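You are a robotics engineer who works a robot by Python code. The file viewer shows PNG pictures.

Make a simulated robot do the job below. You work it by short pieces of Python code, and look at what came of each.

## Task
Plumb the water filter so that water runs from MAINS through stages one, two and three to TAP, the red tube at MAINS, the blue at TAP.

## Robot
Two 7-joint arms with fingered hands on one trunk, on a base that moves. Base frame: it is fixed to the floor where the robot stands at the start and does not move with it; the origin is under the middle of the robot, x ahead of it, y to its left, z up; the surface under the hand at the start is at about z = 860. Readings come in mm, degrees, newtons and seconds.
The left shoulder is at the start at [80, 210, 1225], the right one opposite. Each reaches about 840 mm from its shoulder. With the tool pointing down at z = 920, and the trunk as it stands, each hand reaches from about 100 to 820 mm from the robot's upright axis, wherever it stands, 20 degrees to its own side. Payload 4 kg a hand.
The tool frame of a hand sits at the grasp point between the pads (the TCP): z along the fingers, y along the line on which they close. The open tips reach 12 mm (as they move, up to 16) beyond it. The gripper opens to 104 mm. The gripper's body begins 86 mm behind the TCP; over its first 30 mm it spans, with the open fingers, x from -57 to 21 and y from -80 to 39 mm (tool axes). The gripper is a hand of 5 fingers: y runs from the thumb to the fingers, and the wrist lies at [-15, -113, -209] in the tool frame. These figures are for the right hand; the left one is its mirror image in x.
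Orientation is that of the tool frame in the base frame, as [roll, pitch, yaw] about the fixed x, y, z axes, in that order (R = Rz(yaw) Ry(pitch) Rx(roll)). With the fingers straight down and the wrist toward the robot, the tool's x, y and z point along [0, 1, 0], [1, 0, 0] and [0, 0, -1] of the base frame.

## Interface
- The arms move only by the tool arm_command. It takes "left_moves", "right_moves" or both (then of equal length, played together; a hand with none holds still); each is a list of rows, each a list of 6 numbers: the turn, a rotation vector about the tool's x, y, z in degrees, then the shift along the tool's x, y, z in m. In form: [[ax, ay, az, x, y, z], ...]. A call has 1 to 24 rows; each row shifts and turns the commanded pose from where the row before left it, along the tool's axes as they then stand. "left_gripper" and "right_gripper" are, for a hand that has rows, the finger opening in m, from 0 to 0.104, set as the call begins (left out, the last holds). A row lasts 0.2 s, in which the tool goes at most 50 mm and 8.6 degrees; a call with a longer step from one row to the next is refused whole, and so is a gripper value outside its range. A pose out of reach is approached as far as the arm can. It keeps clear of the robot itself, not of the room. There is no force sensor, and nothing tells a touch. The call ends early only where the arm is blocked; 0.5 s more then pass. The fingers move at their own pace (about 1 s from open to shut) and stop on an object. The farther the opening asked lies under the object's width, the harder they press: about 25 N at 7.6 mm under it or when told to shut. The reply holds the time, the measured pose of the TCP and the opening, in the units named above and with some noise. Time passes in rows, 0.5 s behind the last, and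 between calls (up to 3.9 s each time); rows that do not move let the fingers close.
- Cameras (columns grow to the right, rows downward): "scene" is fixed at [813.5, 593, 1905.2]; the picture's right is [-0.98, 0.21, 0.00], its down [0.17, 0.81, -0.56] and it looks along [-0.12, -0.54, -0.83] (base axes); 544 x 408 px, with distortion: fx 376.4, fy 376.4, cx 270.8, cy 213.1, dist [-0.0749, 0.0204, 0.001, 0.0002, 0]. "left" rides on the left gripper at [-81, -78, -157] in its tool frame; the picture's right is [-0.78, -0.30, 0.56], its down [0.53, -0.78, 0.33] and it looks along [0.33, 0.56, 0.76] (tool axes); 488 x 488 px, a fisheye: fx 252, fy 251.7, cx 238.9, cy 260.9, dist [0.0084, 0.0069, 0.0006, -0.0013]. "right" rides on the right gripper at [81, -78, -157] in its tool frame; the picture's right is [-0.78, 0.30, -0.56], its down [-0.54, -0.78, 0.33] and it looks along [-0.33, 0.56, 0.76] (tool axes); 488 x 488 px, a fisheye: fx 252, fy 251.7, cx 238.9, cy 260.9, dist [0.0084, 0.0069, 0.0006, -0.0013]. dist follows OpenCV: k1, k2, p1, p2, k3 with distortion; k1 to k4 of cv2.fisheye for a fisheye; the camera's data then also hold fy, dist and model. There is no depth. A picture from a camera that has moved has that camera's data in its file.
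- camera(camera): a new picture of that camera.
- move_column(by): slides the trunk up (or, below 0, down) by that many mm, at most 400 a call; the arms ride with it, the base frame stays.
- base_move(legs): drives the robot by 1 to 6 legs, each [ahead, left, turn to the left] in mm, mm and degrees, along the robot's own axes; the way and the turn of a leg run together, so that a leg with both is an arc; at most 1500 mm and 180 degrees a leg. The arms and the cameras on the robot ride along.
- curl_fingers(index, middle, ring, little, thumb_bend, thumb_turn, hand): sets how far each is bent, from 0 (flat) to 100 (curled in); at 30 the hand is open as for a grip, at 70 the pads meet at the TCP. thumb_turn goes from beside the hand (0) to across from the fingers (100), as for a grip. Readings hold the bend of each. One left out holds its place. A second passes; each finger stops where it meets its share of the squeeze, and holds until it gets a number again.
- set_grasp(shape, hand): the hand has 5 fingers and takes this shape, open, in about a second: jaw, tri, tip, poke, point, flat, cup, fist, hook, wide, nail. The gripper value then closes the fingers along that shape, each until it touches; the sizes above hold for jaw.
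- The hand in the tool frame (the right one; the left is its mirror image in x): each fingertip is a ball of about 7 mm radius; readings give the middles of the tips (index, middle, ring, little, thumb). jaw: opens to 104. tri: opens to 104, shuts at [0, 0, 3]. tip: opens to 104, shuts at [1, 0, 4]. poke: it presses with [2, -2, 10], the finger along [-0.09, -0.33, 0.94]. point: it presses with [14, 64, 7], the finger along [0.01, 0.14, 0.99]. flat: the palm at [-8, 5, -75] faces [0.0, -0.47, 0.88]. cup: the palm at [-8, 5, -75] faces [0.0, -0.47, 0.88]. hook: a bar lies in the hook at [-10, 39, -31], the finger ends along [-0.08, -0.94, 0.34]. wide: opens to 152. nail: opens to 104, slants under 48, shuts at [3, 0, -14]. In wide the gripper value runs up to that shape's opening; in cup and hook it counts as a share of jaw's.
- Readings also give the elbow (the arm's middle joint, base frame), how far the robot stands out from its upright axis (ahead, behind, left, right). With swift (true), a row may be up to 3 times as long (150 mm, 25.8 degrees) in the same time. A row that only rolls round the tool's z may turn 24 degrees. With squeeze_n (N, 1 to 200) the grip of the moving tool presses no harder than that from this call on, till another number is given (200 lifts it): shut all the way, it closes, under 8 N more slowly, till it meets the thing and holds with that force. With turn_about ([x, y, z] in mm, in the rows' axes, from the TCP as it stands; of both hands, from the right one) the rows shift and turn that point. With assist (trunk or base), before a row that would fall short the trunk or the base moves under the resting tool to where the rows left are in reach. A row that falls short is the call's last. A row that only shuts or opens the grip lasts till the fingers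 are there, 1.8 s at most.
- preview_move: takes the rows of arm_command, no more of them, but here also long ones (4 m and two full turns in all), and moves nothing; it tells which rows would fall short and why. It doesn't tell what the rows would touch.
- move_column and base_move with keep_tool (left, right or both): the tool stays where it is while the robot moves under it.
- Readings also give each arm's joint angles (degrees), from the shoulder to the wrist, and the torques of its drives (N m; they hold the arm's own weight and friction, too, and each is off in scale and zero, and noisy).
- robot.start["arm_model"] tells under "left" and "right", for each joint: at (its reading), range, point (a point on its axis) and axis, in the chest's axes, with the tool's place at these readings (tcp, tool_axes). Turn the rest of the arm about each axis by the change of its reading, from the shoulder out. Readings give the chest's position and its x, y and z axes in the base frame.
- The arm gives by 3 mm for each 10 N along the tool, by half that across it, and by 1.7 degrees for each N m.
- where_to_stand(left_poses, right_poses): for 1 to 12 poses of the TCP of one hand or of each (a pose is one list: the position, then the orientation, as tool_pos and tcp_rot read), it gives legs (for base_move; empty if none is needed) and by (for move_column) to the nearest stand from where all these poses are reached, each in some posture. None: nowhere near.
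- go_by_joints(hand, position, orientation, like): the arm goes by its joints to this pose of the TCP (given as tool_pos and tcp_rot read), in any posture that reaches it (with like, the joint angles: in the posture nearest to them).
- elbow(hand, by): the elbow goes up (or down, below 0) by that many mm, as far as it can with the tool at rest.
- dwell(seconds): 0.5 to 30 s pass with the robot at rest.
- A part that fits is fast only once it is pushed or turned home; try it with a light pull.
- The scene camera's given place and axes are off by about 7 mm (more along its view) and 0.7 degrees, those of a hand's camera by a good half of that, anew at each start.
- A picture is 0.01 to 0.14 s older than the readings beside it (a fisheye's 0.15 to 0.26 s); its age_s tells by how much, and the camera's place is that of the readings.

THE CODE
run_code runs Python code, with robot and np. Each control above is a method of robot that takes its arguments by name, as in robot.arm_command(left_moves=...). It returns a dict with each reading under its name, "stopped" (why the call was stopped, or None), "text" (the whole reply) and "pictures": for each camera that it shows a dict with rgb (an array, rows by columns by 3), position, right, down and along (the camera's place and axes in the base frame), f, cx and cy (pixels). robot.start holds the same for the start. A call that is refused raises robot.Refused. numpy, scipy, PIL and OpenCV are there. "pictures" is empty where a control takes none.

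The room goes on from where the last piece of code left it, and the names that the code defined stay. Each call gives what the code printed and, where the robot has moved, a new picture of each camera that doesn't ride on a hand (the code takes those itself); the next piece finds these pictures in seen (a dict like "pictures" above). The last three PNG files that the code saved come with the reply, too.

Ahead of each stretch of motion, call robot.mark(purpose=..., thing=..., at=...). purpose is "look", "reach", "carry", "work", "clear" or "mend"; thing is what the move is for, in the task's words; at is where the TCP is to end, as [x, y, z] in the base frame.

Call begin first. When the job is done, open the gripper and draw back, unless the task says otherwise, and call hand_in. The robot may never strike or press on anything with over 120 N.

Request:
begin()

```text
The code runs in /workdir/runs/start0.
t: 0.0
left_tool_pos: [594.0, 122.7, 1268.9]
left_tcp_rot: [-179.9, -0.1, 90.0]
left_opening: 103.9
left_shape: jaw
left_bend: [30.0, 30.0, 30.0, 30.0, 30.0, 97.0]
left_fingertips: [[-6.2, 57.9, 3.0], [11.3, 59.7, 3.9], [27.8, 59.2, -0.1], [43.2, 57.4, -19.3], [-0.4, -59.6, 1.7]]
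left_joint angles: [-24.9, 91.6, 22.8, 67.3, -36.8, -113.4, -10.8]
left_joint torques: [0.23, 18.06, -2.83, 2.05, 0.19, 1.32, 0.04]
left_elbow: [351.3, 76.3, 1219.0]
right_tool_pos: [486.2, -340.2, 1234.6]
right_tcp_rot: [-179.9, -0.1, 90.0]
right_opening: 103.5
right_shape: jaw
right_bend: [30.0, 30.0, 30.0, 30.0, 30.0, 97.0]
right_fingertips: [[5.8, 57.9, 3.5], [-10.6, 59.1, 4.2], [-27.5, 58.9, -0.4], [-42.9, 56.4, -19.2], [0.1, -59.1, 2.1]]
right_joint angles: [52.6, 86.0, -30.5, 91.4, 62.9, -115.5, 18.0]
right_joint torques: [-0.33, 12.02, 2.87, 0.55, -0.29, 0.73, -0.1]
right_elbow: [253.6, -453.0, 1186.9]
trunk travel left (down, up): [-600.0, 240.0]
robot x, y, heading: [4.0, -2.8, 0.1]
stands out: [671.0, 270.0, 294.0, 527.0]
chest position: [3.6, -1.2, 1225.5]
chest axes: [[1.0, 0.0, -0.003], [0.0, 1.0, 0.0012], [0.003, -0.0012, 1.0]]
at 0 s; pictures: scene
```

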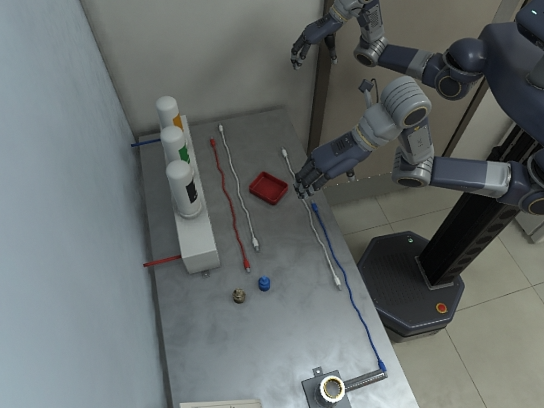

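```python
from PIL import Image
import cv2, json
print(robot.start.keys())
print(robot.start['text'])
print(robot.start['arm_model'])
def save(p,name,scale=2):
    im=Image.fromarray(p['rgb'])
    im=im.resize((im.width*scale,im.height*scale),Image.LANCZOS)
    im.save(name)
P={}
for c in ['scene','left','right']:
    r=robot.camera(camera=c)
    p=r['pictures'][c]
    P[c]=p
    print({k:v for k,v in p.items() if k!='rgb'})
    save(p,c+'.png',3 if c=='scene' else 2)
```

```text
dict_keys(['stopped', 'text', 't', 'left_tool_pos', 'left_tcp_rot', 'left_opening', 'left_shape', 'left_bend', 'left_fingertips', 'left_joint angles', 'left_joint torques', 'left_elbow', 'right_tool_pos', 'right_tcp_rot', 'right_opening', 'right_shape', 'right_bend', 'right_fingertips', 'right_joint angles', 'right_joint torques', 'right_elbow', 'trunk travel left (down, up)', 'robot x, y, heading', 'stands out', 'chest position', 'chest axes', 'pictures', 'arm_model'])
t: 0.0
left_tool_pos: [594.0, 122.7, 1268.9]
left_tcp_rot: [-179.9, -0.1, 90.0]
left_opening: 103.9
left_shape: jaw
left_bend: [30.0, 30.0, 30.0, 30.0, 30.0, 97.0]
left_fingertips: [[-6.2, 57.9, 3.0], [11.3, 59.7, 3.9], [27.8, 59.2, -0.1], [43.2, 57.4, -19.3], [-0.4, -59.6, 1.7]]
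left_joint angles: [-24.9, 91.6, 22.8, 67.3, -36.8, -113.4, -10.8]
left_joint torques: [0.23, 18.06, -2.83, 2.05, 0.19, 1.32, 0.04]
left_elbow: [351.3, 76.3, 1219.0]
right_tool_pos: [486.2, -340.2, 1234.6]
right_tcp_rot: [-179.9, -0.1, 90.0]
right_opening: 103.5
right_shape: jaw
right_bend: [30.0, 30.0, 30.0, 30.0, 30.0, 97.0]
right_fingertips: [[5.8, 57.9, 3.5], [-10.6, 59.1, 4.2], [-27.5, 58.9, -0.4], [-42.9, 56.4, -19.2], [0.1, -59.1, 2.1]]
right_joint angles: [52.6, 86.0, -30.5, 91.4, 62.9, -115.5, 18.0]
right_joint torques: [-0.33, 12.02, 2.87, 0.55, -0.29, 0.73, -0.1]
right_elbow: [253.6, -453.0, 1186.9]
trunk travel left (down, up): [-600.0, 240.0]
robot x, y, heading: [4.0, -2.8, 0.1]
stands out: [671.0, 270.0, 294.0, 527.0]
chest position: [3.6, -1.2, 1225.5]
chest axes: [[1.0, 0.0, -0.003], [0.0, 1.0, 0.0012], [0.003, -0.0012, 1.0]]
{'left': {'at': [-24.9, 91.58, 22.85, 67.32, -36.76, -113.41, -10.83], 'range': [[-107.0, 107.0], [-66.0, 124.0], [-147.0, 147.0], [2.0, 147.0], [-164.0, 164.0], [-115.0, 115.0], [-172.0, 172.0]], 'point': [[76.1, 211.6, 70.1], [76.3, 211.5, 0.1], [157.9, 173.6, 2.8], [345.6, 78.0, -9.1], [375.6, 105.2, 80.2], [472.8, 140.6, 256.0], [515.2, 140.5, 200.3]], 'axis': [[-0.003, 0.0012, 1.0], [-0.421, -0.9071, -0.0002], [-0.9066, 0.4208, -0.0308], [-0.3988, -0.8309, 0.388], [-0.4765, -0.1737, -0.8618], [0.1494, -0.982, 0.1153], [-0.6057, 0.0012, 0.7957]], 'slides': [False, False, False, False, False, False, False], 'tcp': [587.3, 125.3, 47.3], 'tool_axes': [[0.0001, 1.0, -0.0014], [1.0, -0.0001, 0.0049], [0.0049, -0.0014, -1.0]]}, 'right': {'at': [52.64, 85.98, -30.51, 91.41, 62.94, -115.46, 18.02], 'range': [[-107.0, 107.0], [-66.0, 124.0], [-147.0, 147.0], [2.0, 147.0], [-164.0, 164.0], [-115.0, 115.0], [-172.0, 172.0]], 'point': [[76.1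, -208.4, 70.6], [76.3, -208.5, 0.6], [130.8, -279.9, -5.5], [249.2, -451.6, -36.8], [277.5, -409.0, 46.9], [363.6, -351.7, 222.7], [406.1, -351.8, 167.0]], 'axis': [[0.003, -0.0012, -1.0], [-0.7948, -0.6068, -0.0017], [0.6055, -0.793, -0.0673], [-0.6648, -0.5504, 0.5051], [0.4225, 0.2806, 0.8618], [0.2462, -0.9507, 0.1888], [0.6059, -0.0011, -0.7955]], 'slides': [False, False, False, False, False, False, False], 'tcp': [478.2, -337.0, 14.0], 'tool_axes': [[-0.0001, 1.0, -0.0014], [1.0, 0.0001, 0.0051], [0.0051, -0.0014, -1.0]]}}
{'position': array([ 813.5,  593. , 1905.2]), 'right': array([-0.9778,  0.2096,  0.    ]), 'down': array([ 0.1743,  0.8131, -0.5554]), 'along': array([-0.1164, -0.543 , -0.8316]), 'f': 376.4, 'cx': 270.8, 'cy': 213.1, 'fy': 376.4, 'dist': array([-0.0749,  0.0204,  0.001 ,  0.0002,  0.    ]), 'model': 'radial', 'age_s': 0.11}
{'position': array([ 516.5,   42.7, 1425.8]), 'right': array([-0.2983, -0.7758, -0.556 ]), 'down': array([-0.7766,  0.5359, -0.3312]), 'along': array([ 0.555 ,  0.333 , -0.7623]), 'f': 252.0, 'cx': 238.9, 'cy': 260.9, 'fy': 251.7, 'dist': array([ 0.0084,  0.0069,  0.0006, -0.0013]), 'model': 'fisheye', 'age_s': 0.188}
{'position': array([ 406.6, -258.1, 1392.9]), 'right': array([ 0.296 , -0.7771,  0.5555]), 'down': array([-0.7769, -0.5342, -0.3334]), 'along': array([ 0.5558, -0.3329, -0.7618]), 'f': 252.0, 'cx': 238.9, 'cy': 260.9, 'fy': 251.7, 'dist': array([ 0.0084,  0.0069,  0.0006, -0.0013]), 'model': 'fisheye', 'age_s': 0.173}
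at 0 s; pictures: scene.png, left.png, right.png
```

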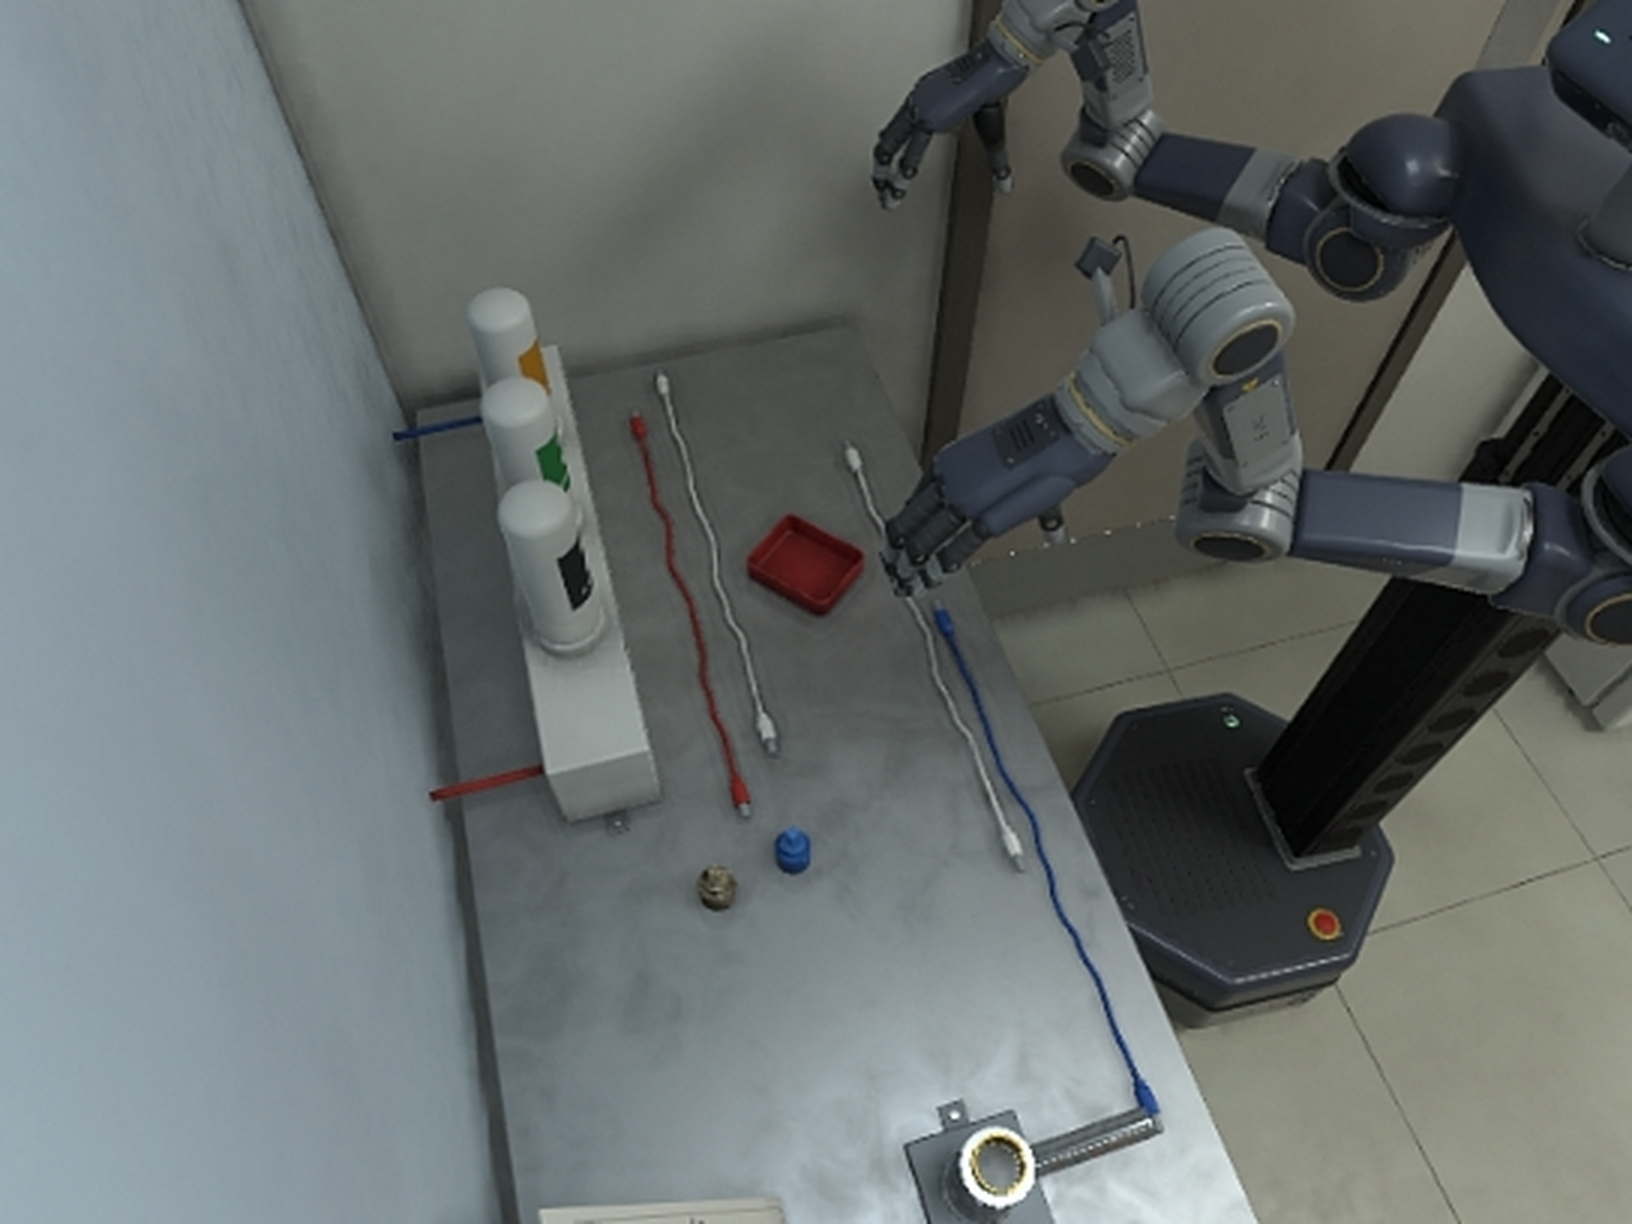

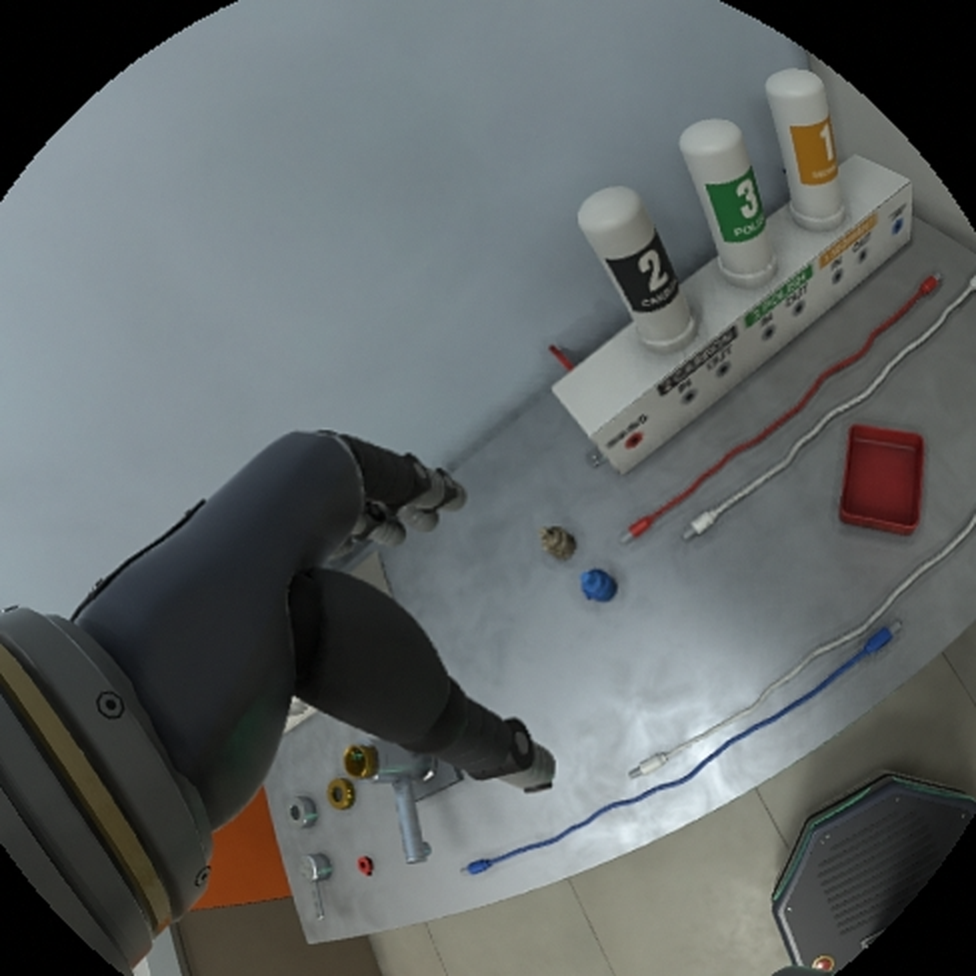

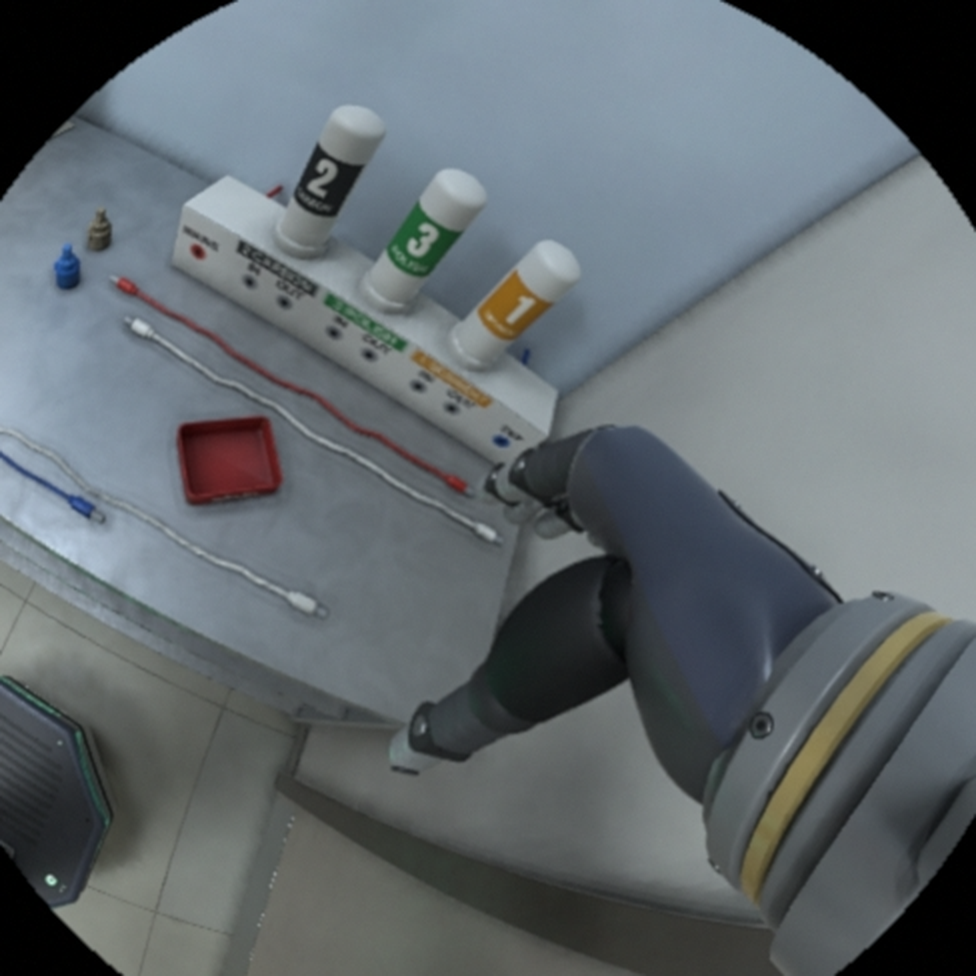

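```python
from scipy.spatial.transform import Rotation as Rot
def grab(c,n=6):
    ps=[robot.camera(camera=c)['pictures'][c] for _ in range(n)]
    p=dict(ps[-1])
    p['rgb']=np.clip(np.mean([q['rgb'].astype(float) for q in ps],0),0,255).round().astype(np.uint8)
    for k in ['position','right','down','along']:
        p[k]=np.mean([q[k] for q in ps],0)
    return p
def Kmat(p): return np.array([[p['f'],0,p['cx']],[0,p['fy'],p['cy']],[0,0,1.]])
def camR(p):
    M=np.array([p['right'],p['down'],p['along']]).T
    u,s,vt=np.linalg.svd(M); return u@vt
def ray(p,uv):
    pts=np.array(uv,float).reshape(-1,1,2)
    if p['model']=='fisheye':
        x=(pts[:,0,0]-p['cx'])/p['f']; y=(pts[:,0,1]-p['cy'])/p['fy']
        td=np.hypot(x,y); th=td.copy(); k=p['dist']
        for i in range(20):
            th=td/(1+k[0]*th**2+k[1]*th**4+k[2]*th**6+k[3]*th**8)
        s=np.sin(th)/np.maximum(td,1e-9)
        d=np.c_[x*s,y*s,np.cos(th)]
    else:
        n=cv2.undistortPoints(pts,Kmat(p),p['dist']).reshape(-1,2)
        d=np.c_[n,np.ones(len(n))]
    d=d@camR(p).T
    d/=np.linalg.norm(d,axis=1)[:,None]
    return d[0] if np.ndim(uv)==1 else d
def proj(p,X):
    X=np.array(X,float); one=X.ndim==1
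    Xc=(X.reshape(-1,3)-p['position'])@camR(p)
    if p['model']=='fisheye':
        r=np.hypot(Xc[:,0],Xc[:,1]); th=np.arctan2(r,Xc[:,2]); k=p['dist']
        td=th*(1+k[0]*th**2+k[1]*th**4+k[2]*th**6+k[3]*th**8)
        uv=np.c_[p['f']*td*Xc[:,0]/np.maximum(r,1e-9)+p['cx'],p['fy']*td*Xc[:,1]/np.maximum(r,1e-9)+p['cy']]
    else:
        uv=cv2.projectPoints(Xc,np.zeros(3),np.zeros(3),Kmat(p),p['dist'])[0].reshape(-1,2)
    return uv[0] if one else uv
def onz(p,uv,z):
    d=ray(p,uv); t=(z-p['position'][2])/d[...,2]
    return p['position']+d*np.array(t)[...,None]
def tri(obs):
    A=np.zeros((3,3));b=np.zeros(3)
    for p,uv in obs:
        d=ray(p,uv);M=np.eye(3)-np.outer(d,d);A+=M;b+=M@p['position']
    X=np.linalg.solve(A,b)
    return X,[np.round(proj(p,X)-np.array(uv),1).tolist() for p,uv in obs]
from PIL import ImageDraw
def crop(p,box,name,s=6,grid=10,marks=None,gain=1.0):
    x0,y0,x1,y1=[int(v) for v in box]
    im=Image.fromarray(np.clip(p['rgb']*float(gain),0,255).astype(np.uint8)).crop((x0,y0,x1,y1)).resize(((x1-x0)*s,(y1-y0)*s),Image.BICUBIC)
    d=ImageDraw.Draw(im)
    if grid:
        for x in range((x0//grid+1)*grid,x1,grid):
            X=(x-x0+0.5)*s; d.line([(X,0),(X,8)],fill=(255,255,0)); d.text((X+2,8),str(x),fill=(255,255,0))
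        for y in range((y0//grid+1)*grid,y1,grid):
            Y=(y-y0+0.5)*s; d.line([(0,Y),(8,Y)],fill=(255,255,0)); d.text((10,Y-5),str(y),fill=(255,255,0))
    if marks is not None:
        for u,v in marks:
            X=(u-x0+0.5)*s;Y=(v-y0+0.5)*s
            d.line([(X-5,Y),(X+5,Y)],fill=(255,0,255));d.line([(X,Y-5),(X,Y+5)],fill=(255,0,255))
    im.save(name)
def rect(p,O,ex,ey,w,h,name=None,res=3,gain=1.0,grid=None):
    # orthographic resample of plane: O top-left, ex right, ey down, size mm
    xs=np.arange(0,w,1/res);ys=np.arange(0,h,1/res)
    G=np.array(O)[None,None]+xs[None,:,None]*np.array(ex)+ys[:,None,None]*np.array(ey)
    uv=proj(p,G.reshape(-1,3)).reshape(len(ys),len(xs),2).astype(np.float32)
    im=cv2.remap(p['rgb'],uv[...,0],uv[...,1],cv2.INTER_CUBIC)
    im=np.clip(im*float(gain),0,255).astype(np.uint8)
    if name: Image.fromarray(im).save(name)
    return im
P0={c:grab(c,10) for c in ['scene','left','right']}
crop(P0['left'],(265,70,488,290),'a.png',6)
crop(P0['right'],(40,80,290,290),'b.png',6)
crop(P0['scene'],(120,80,400,390),'c.png',5)
```

```text
at 0 s; pictures: a.png, b.png, c.png
```

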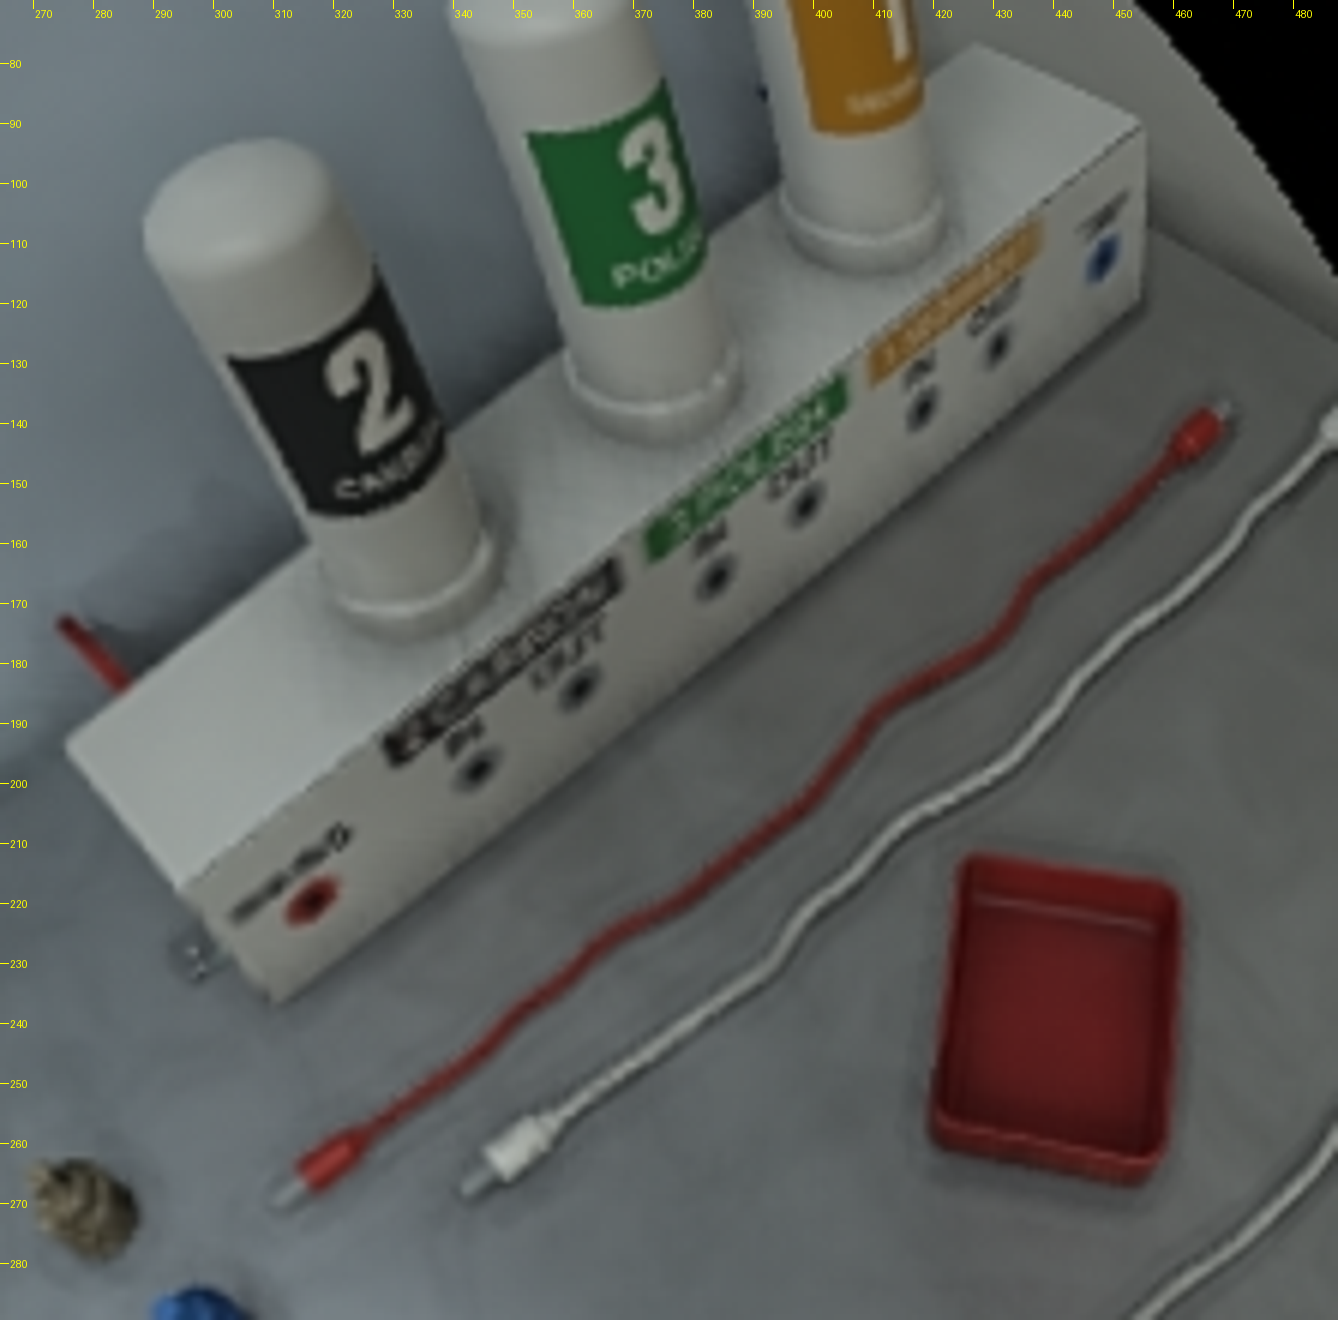

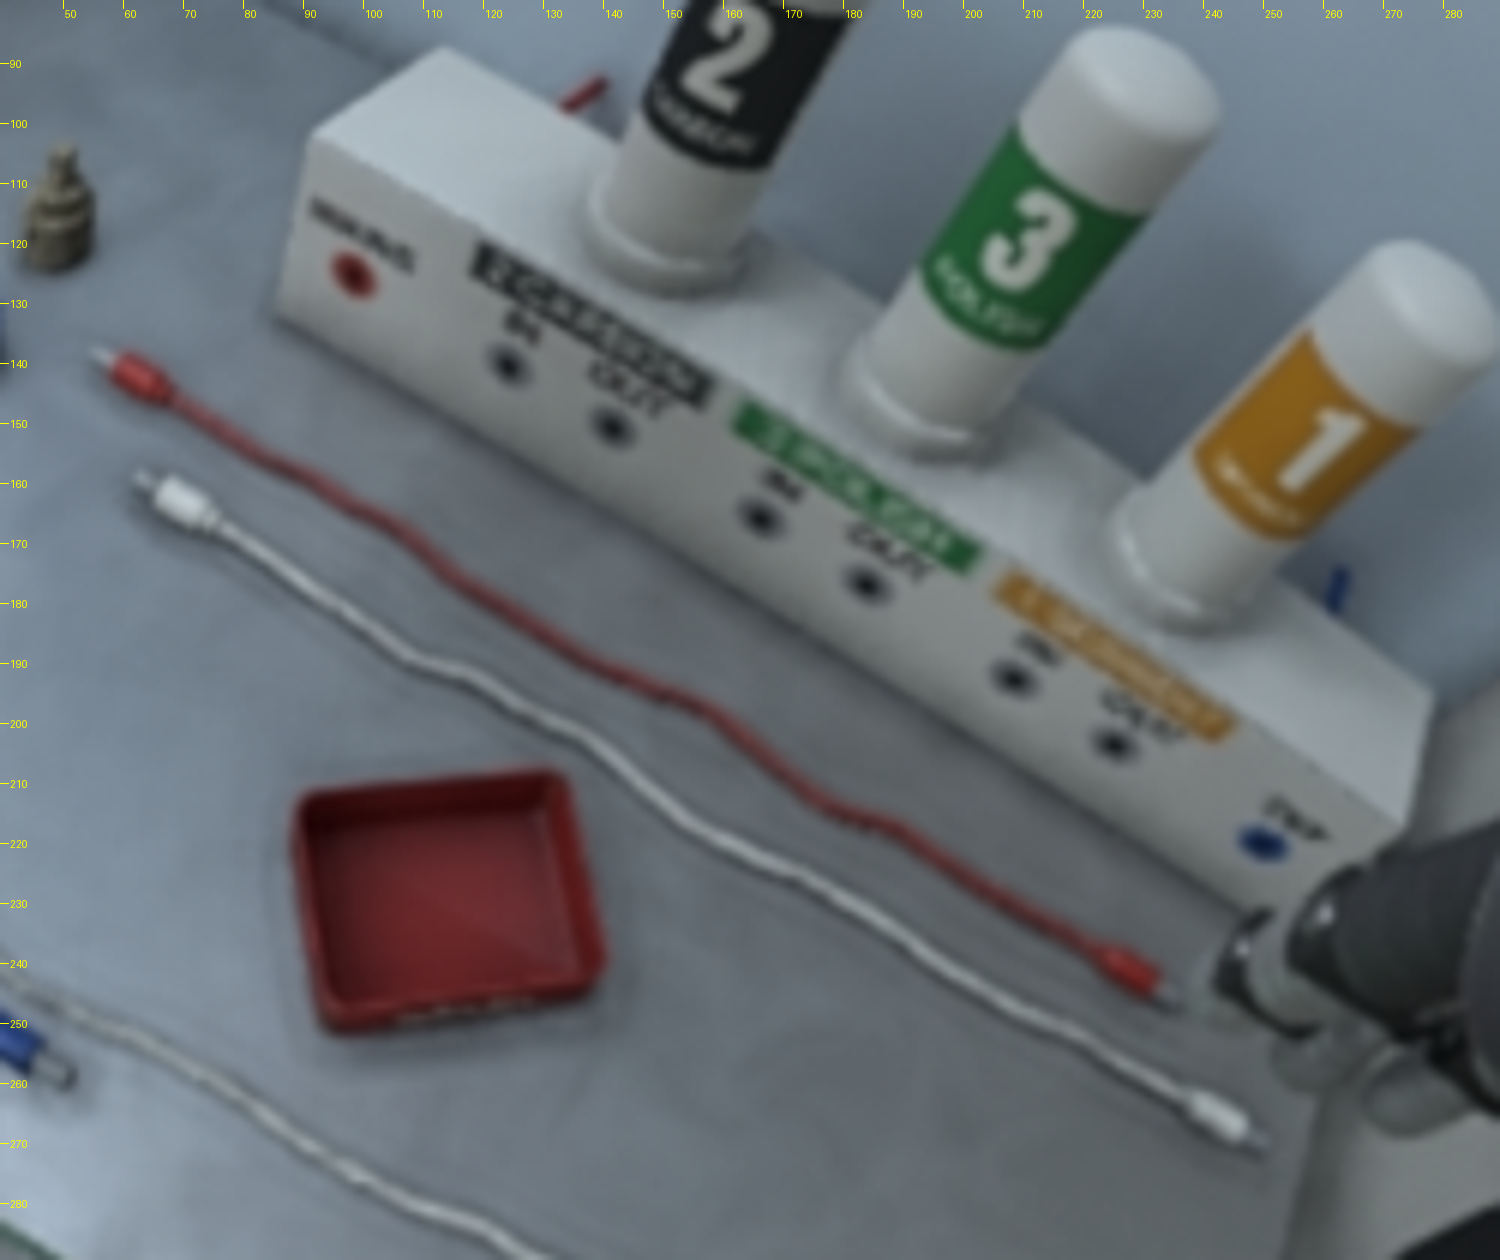

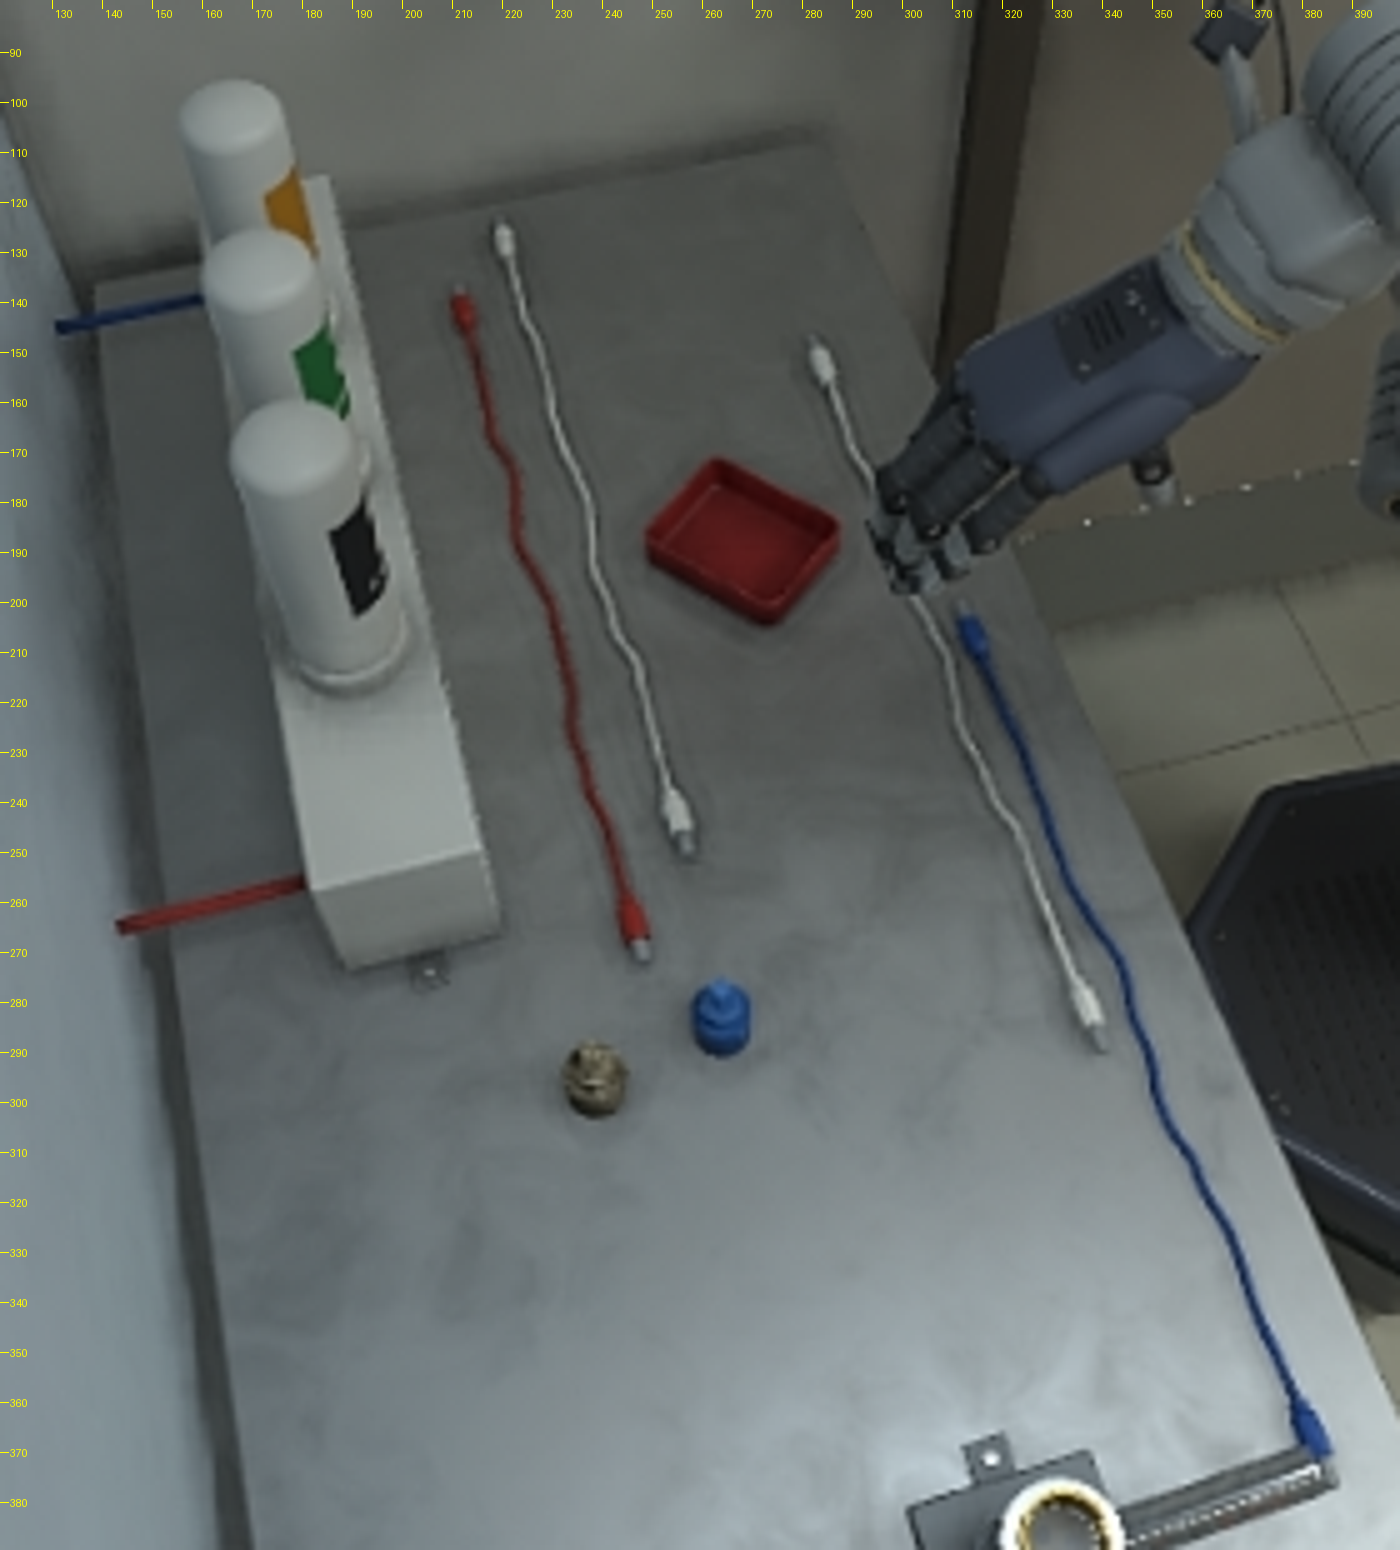

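```python
np.set_printoptions(precision=1,suppress=True,linewidth=160)
def cv(box,s,xy): return (box[0]+xy[0]/s-0.5, box[1]+xy[1]/s-0.5)
L=lambda x,y:(P0['left'],cv((265,70),6,(x,y)))
R_=lambda x,y:(P0['right'],cv((40,80),6,(x,y)))
S=lambda x,y:(P0['scene'],cv((120,80),5,(x,y)))
obs={'MAINS':[L(313,901),R_(353,275)],'2IN':[L(477,769),R_(507,366)],'2OUT':[L(579,689),R_(612,427)],
'3IN':[L(715,578),R_(761,518)],'3OUT':[L(806,505),R_(868,584)],'1IN':[L(922,409),R_(1014,678)],'1OUT':[L(997,347),R_(1114,745)],'TAP':[L(1103,259),R_(1263,844)],
'cTLf':[L(181,890),R_(311,135),S(478,845)],'cTLb':[L(67,745),R_(442,45),S(311,893)],'cBLf':[L(275,1003),R_(273,316),S(500,935)],'cTRf':[L(1143,123),R_(1403,823),S(329,176)],'cTRb':[L(977,43),R_(1435,695)],
'redL':[L(327,1166),R_(136,376),S(633,921)],'redR':[L(1198,434),R_(1133,972),S(462,310)],'w1L':[L(514,1152),R_(181,502),S(677,812)],'w1R':[R_(1221,1117),S(504,238)],
'redLtip':[L(275,1199),R_(92,353),S(644,960)],'w1Ltip':[L(462,1190),R_(135,478),S(689,855)]}
for k,o in obs.items():
    X,e=tri(o);print(k,X,e, tri(o[:2])[0])
im=rect(P0['scene'],[1000,500,866],[0,-1,0],[-1,0,0],1100,700,'a.png',res=1.5)
im=rect(P0['left'],[1000,500,866],[0,-1,0],[-1,0,0],1100,700,'b.png',res=1.5)
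im=rect(P0['right'],[1000,500,866],[0,-1,0],[-1,0,0],1100,700,'c.png',res=1.5)
```

```text
MAINS [860.9  38.1 911.1] [[-0.0, -0.1], [-0.1, 0.0]] [860.9  38.1 911.1]
2IN [867.6 -48.3 911.3] [[0.1, 0.3], [0.2, -0.2]] [867.6 -48.3 911.3]
2OUT [ 871.9 -103.7  911.3] [[0.0, 0.1], [0.1, -0.1]] [ 871.9 -103.7  911.3]
3IN [ 877.6 -182.   912.2] [[0.1, 0.3], [0.2, -0.2]] [ 877.6 -182.   912.2]
3OUT [ 881.1 -237.6  913.1] [[0.1, 0.3], [0.2, -0.2]] [ 881.1 -237.6  913.1]
1IN [ 886.6 -315.   913.8] [[0.1, 0.5], [0.4, -0.3]] [ 886.6 -315.   913.8]
1OUT [ 890.9 -370.2  913.3] [[0.2, 0.6], [0.5, -0.4]] [ 890.9 -370.2  913.3]
TAP [ 897.  -455.6  914.2] [[0.2, 0.6], [0.5, -0.4]] [ 897.  -455.6  914.2]
cTLf [858.   73.4 973.4] [[0.9, -1.4], [0.6, -0.7], [1.3, 1.3]] [861.1  77.2 967.3]
cTLb [953.7  82.1 972.5] [[0.2, -1.0], [0.3, -0.2], [0.9, 0.9]] [954.7  84.  970. ]
cBLf [859.2  74.8 864.8] [[0.4, -0.3], [0.8, -0.6], [0.9, 0.7]] [859.9  76.8 861.8]
cTRf [ 896.6 -488.4  980.1] [[0.8, -0.4], [0.9, -0.5], [0.3, 1.3]] [ 899.9 -489.7  975. ]
cTRb [ 999.1 -488.5  970.4] [[0.1, 0.5], [0.4, -0.3]] [ 999.1 -488.5  970.4]
redL [778.2  88.5 875.9] [[0.6, -1.5], [0.1, -0.4], [1.1, 0.9]] [779.7  91.7 870.3]
redR [ 818.1 -435.1  879.5] [[0.7, -0.4], [1.0, -0.6], [0.5, 1.1]] [ 819.8 -435.5  874.7]
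w1L [738.5  22.1 878.5] [[1.0, -1.5], [0.2, -0.6], [1.1, 1.0]] [740.5  25.3 871.1]
w1R [ 775.9 -500.   885.2] [[1.6, -0.4], [0.7, 0.9]] [ 775.9 -500.   885.2]
redLtip [776.8 114.3 875.3] [[0.7, -0.7], [0.5, -0.6], [0.9, 0.7]] [778.4 117.3 870.1]
w1Ltip [737.8  48.7 873.5] [[0.6, -0.7], [0.1, -0.4], [0.5, 0.5]] [739.   50.6 869.3]
at 0 s; pictures: a.png, b.png, c.png
```

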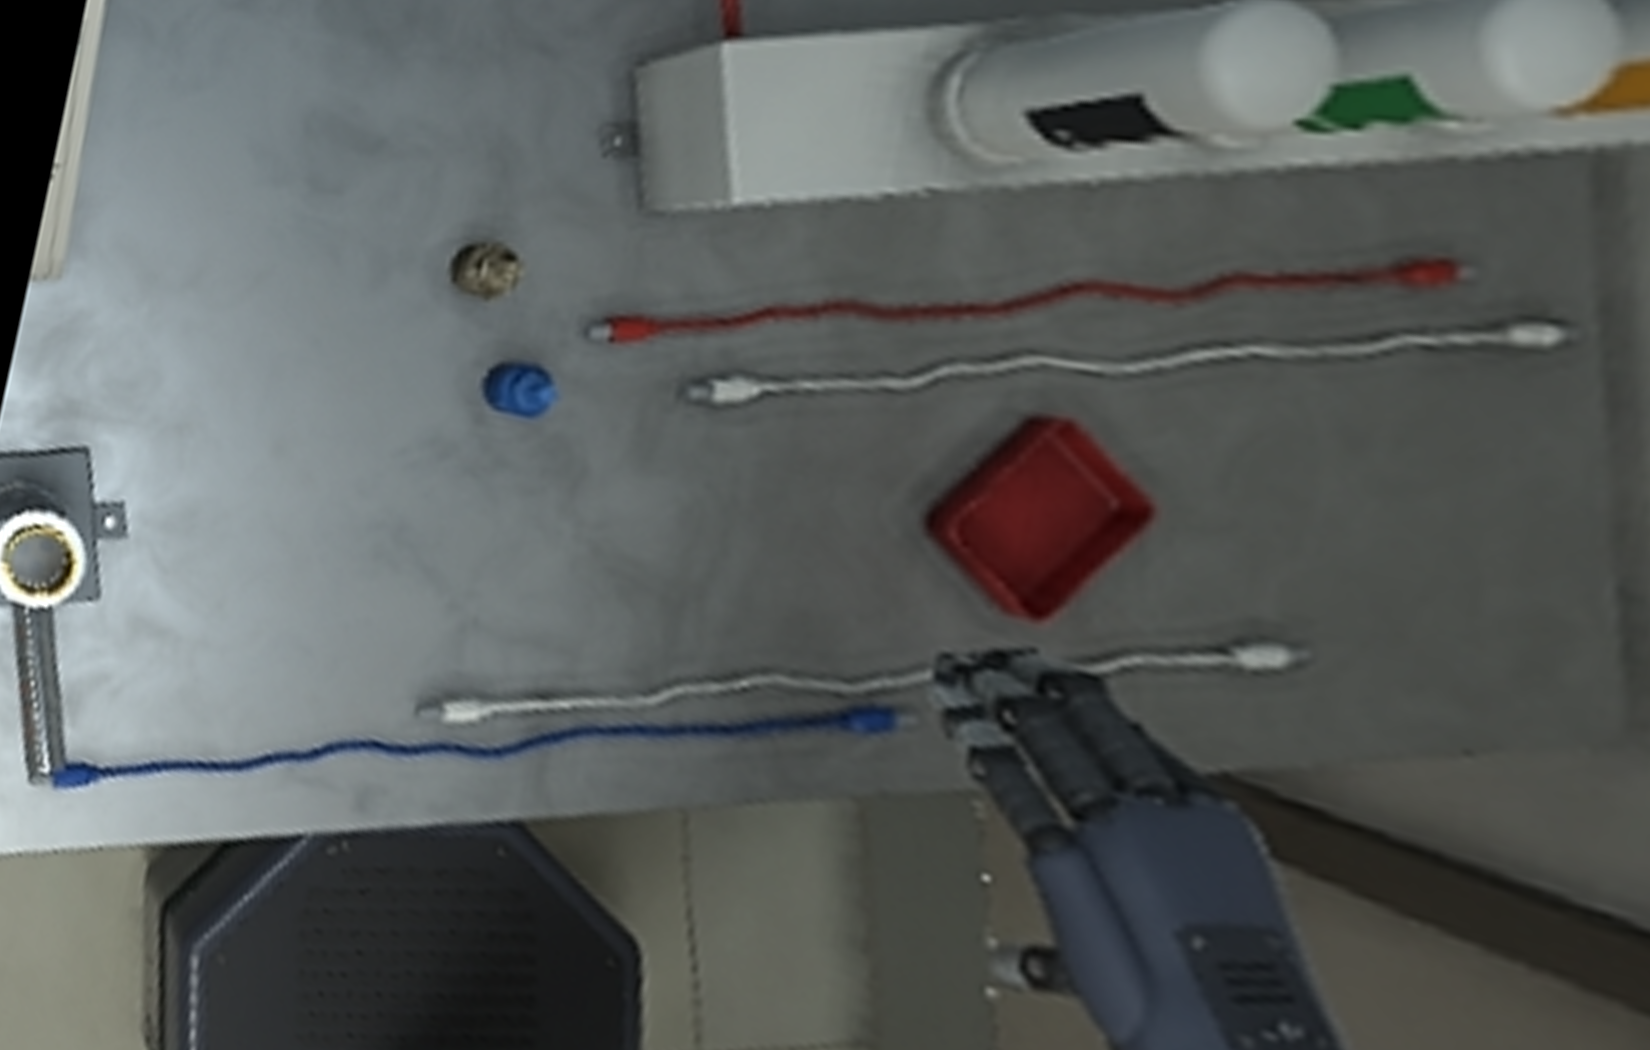

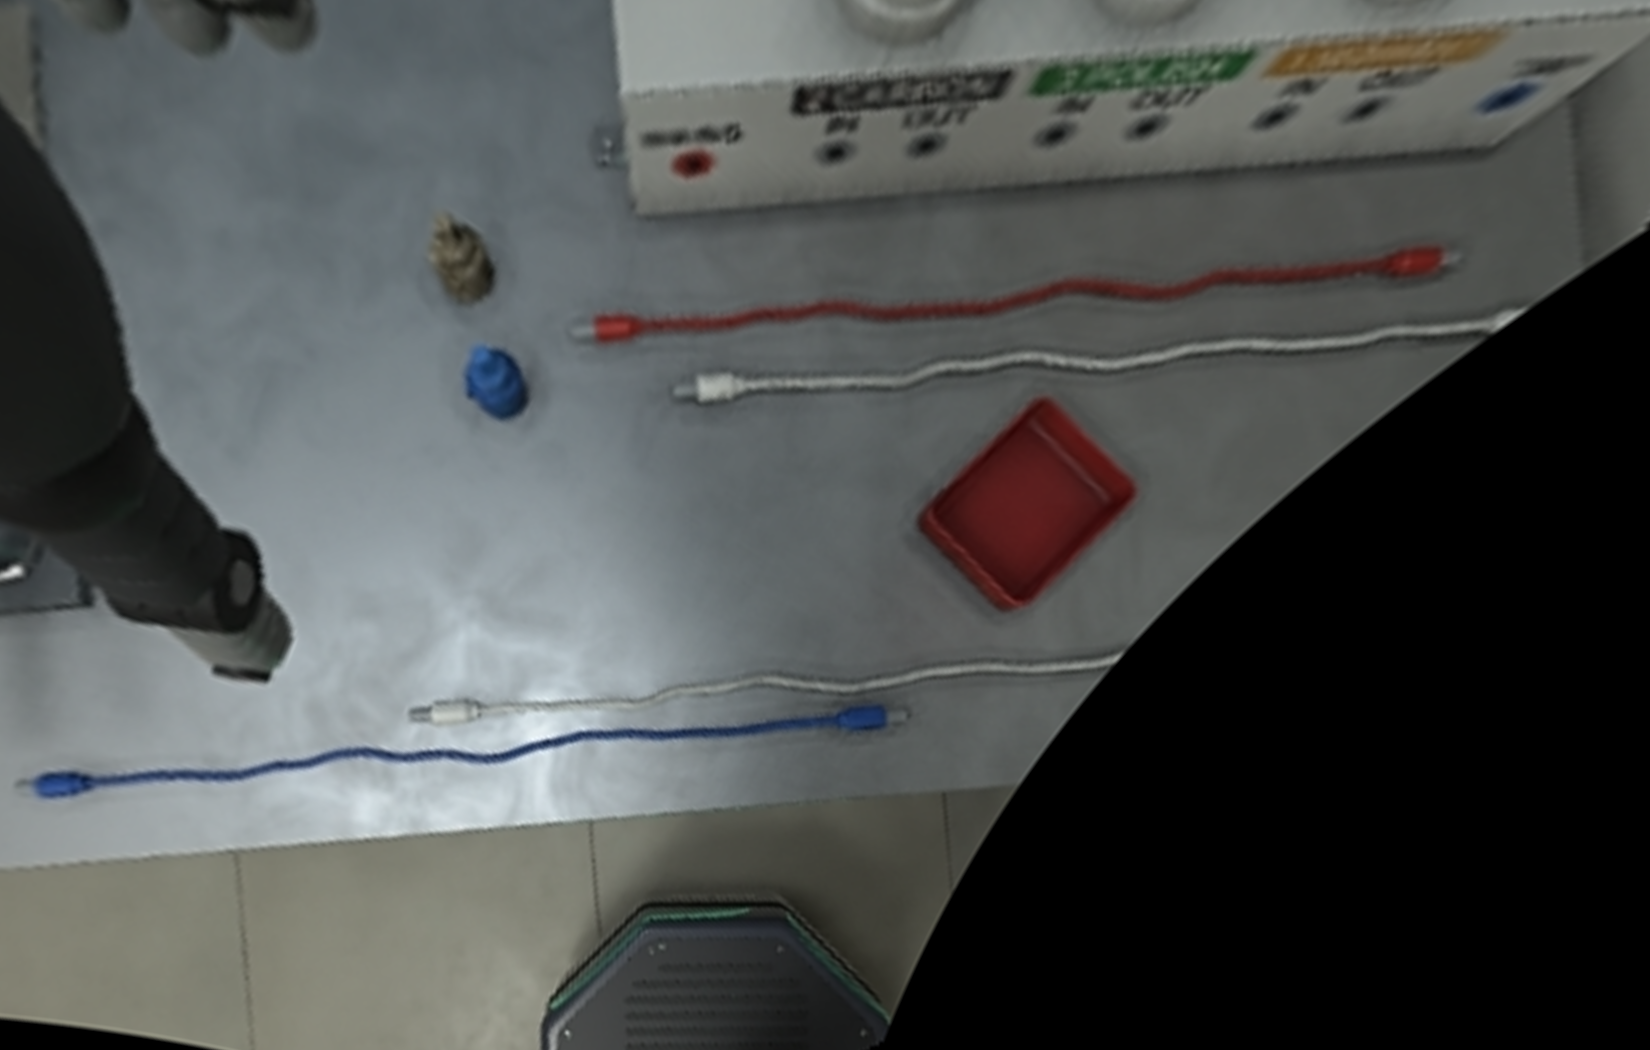

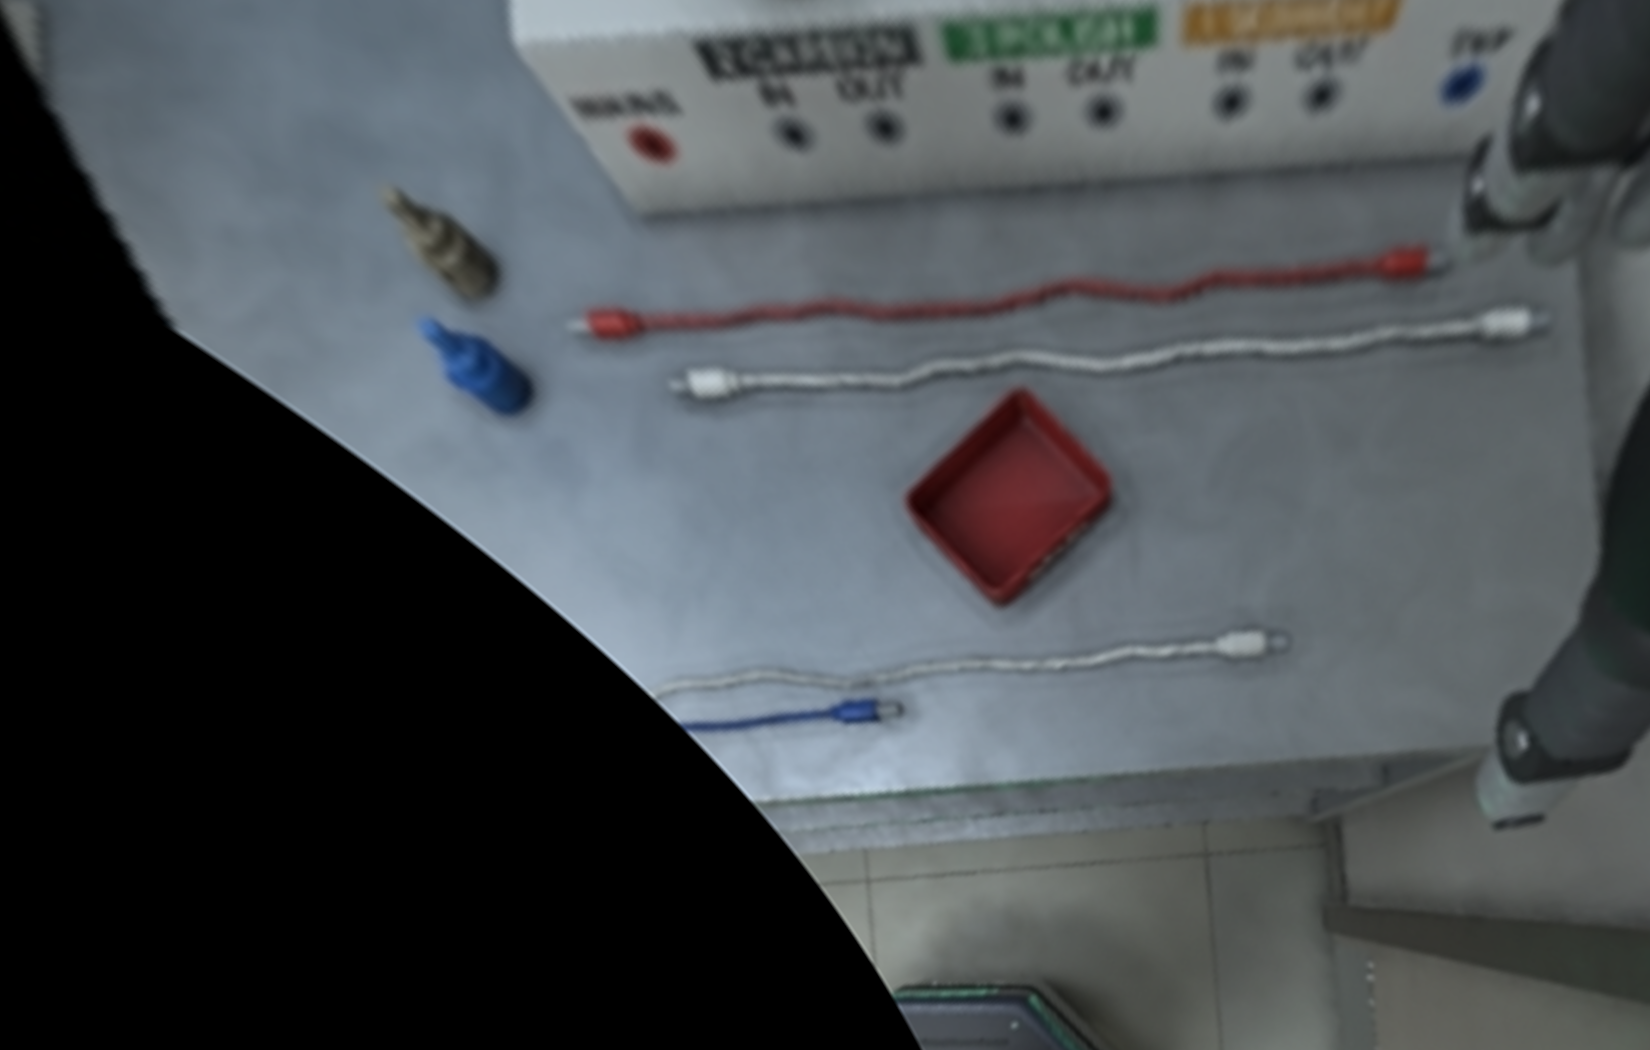

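```python
crop(P0['right'],(0,250,250,488),'a.png',6,gain=1.6)
crop(P0['left'],(120,330,488,488),'b.png',4,gain=1.3)
crop(P0['scene'],(260,60,544,408),'c.png',4,gain=1.6)
```

```text
at 0 s; pictures: a.png, b.png, c.png
```

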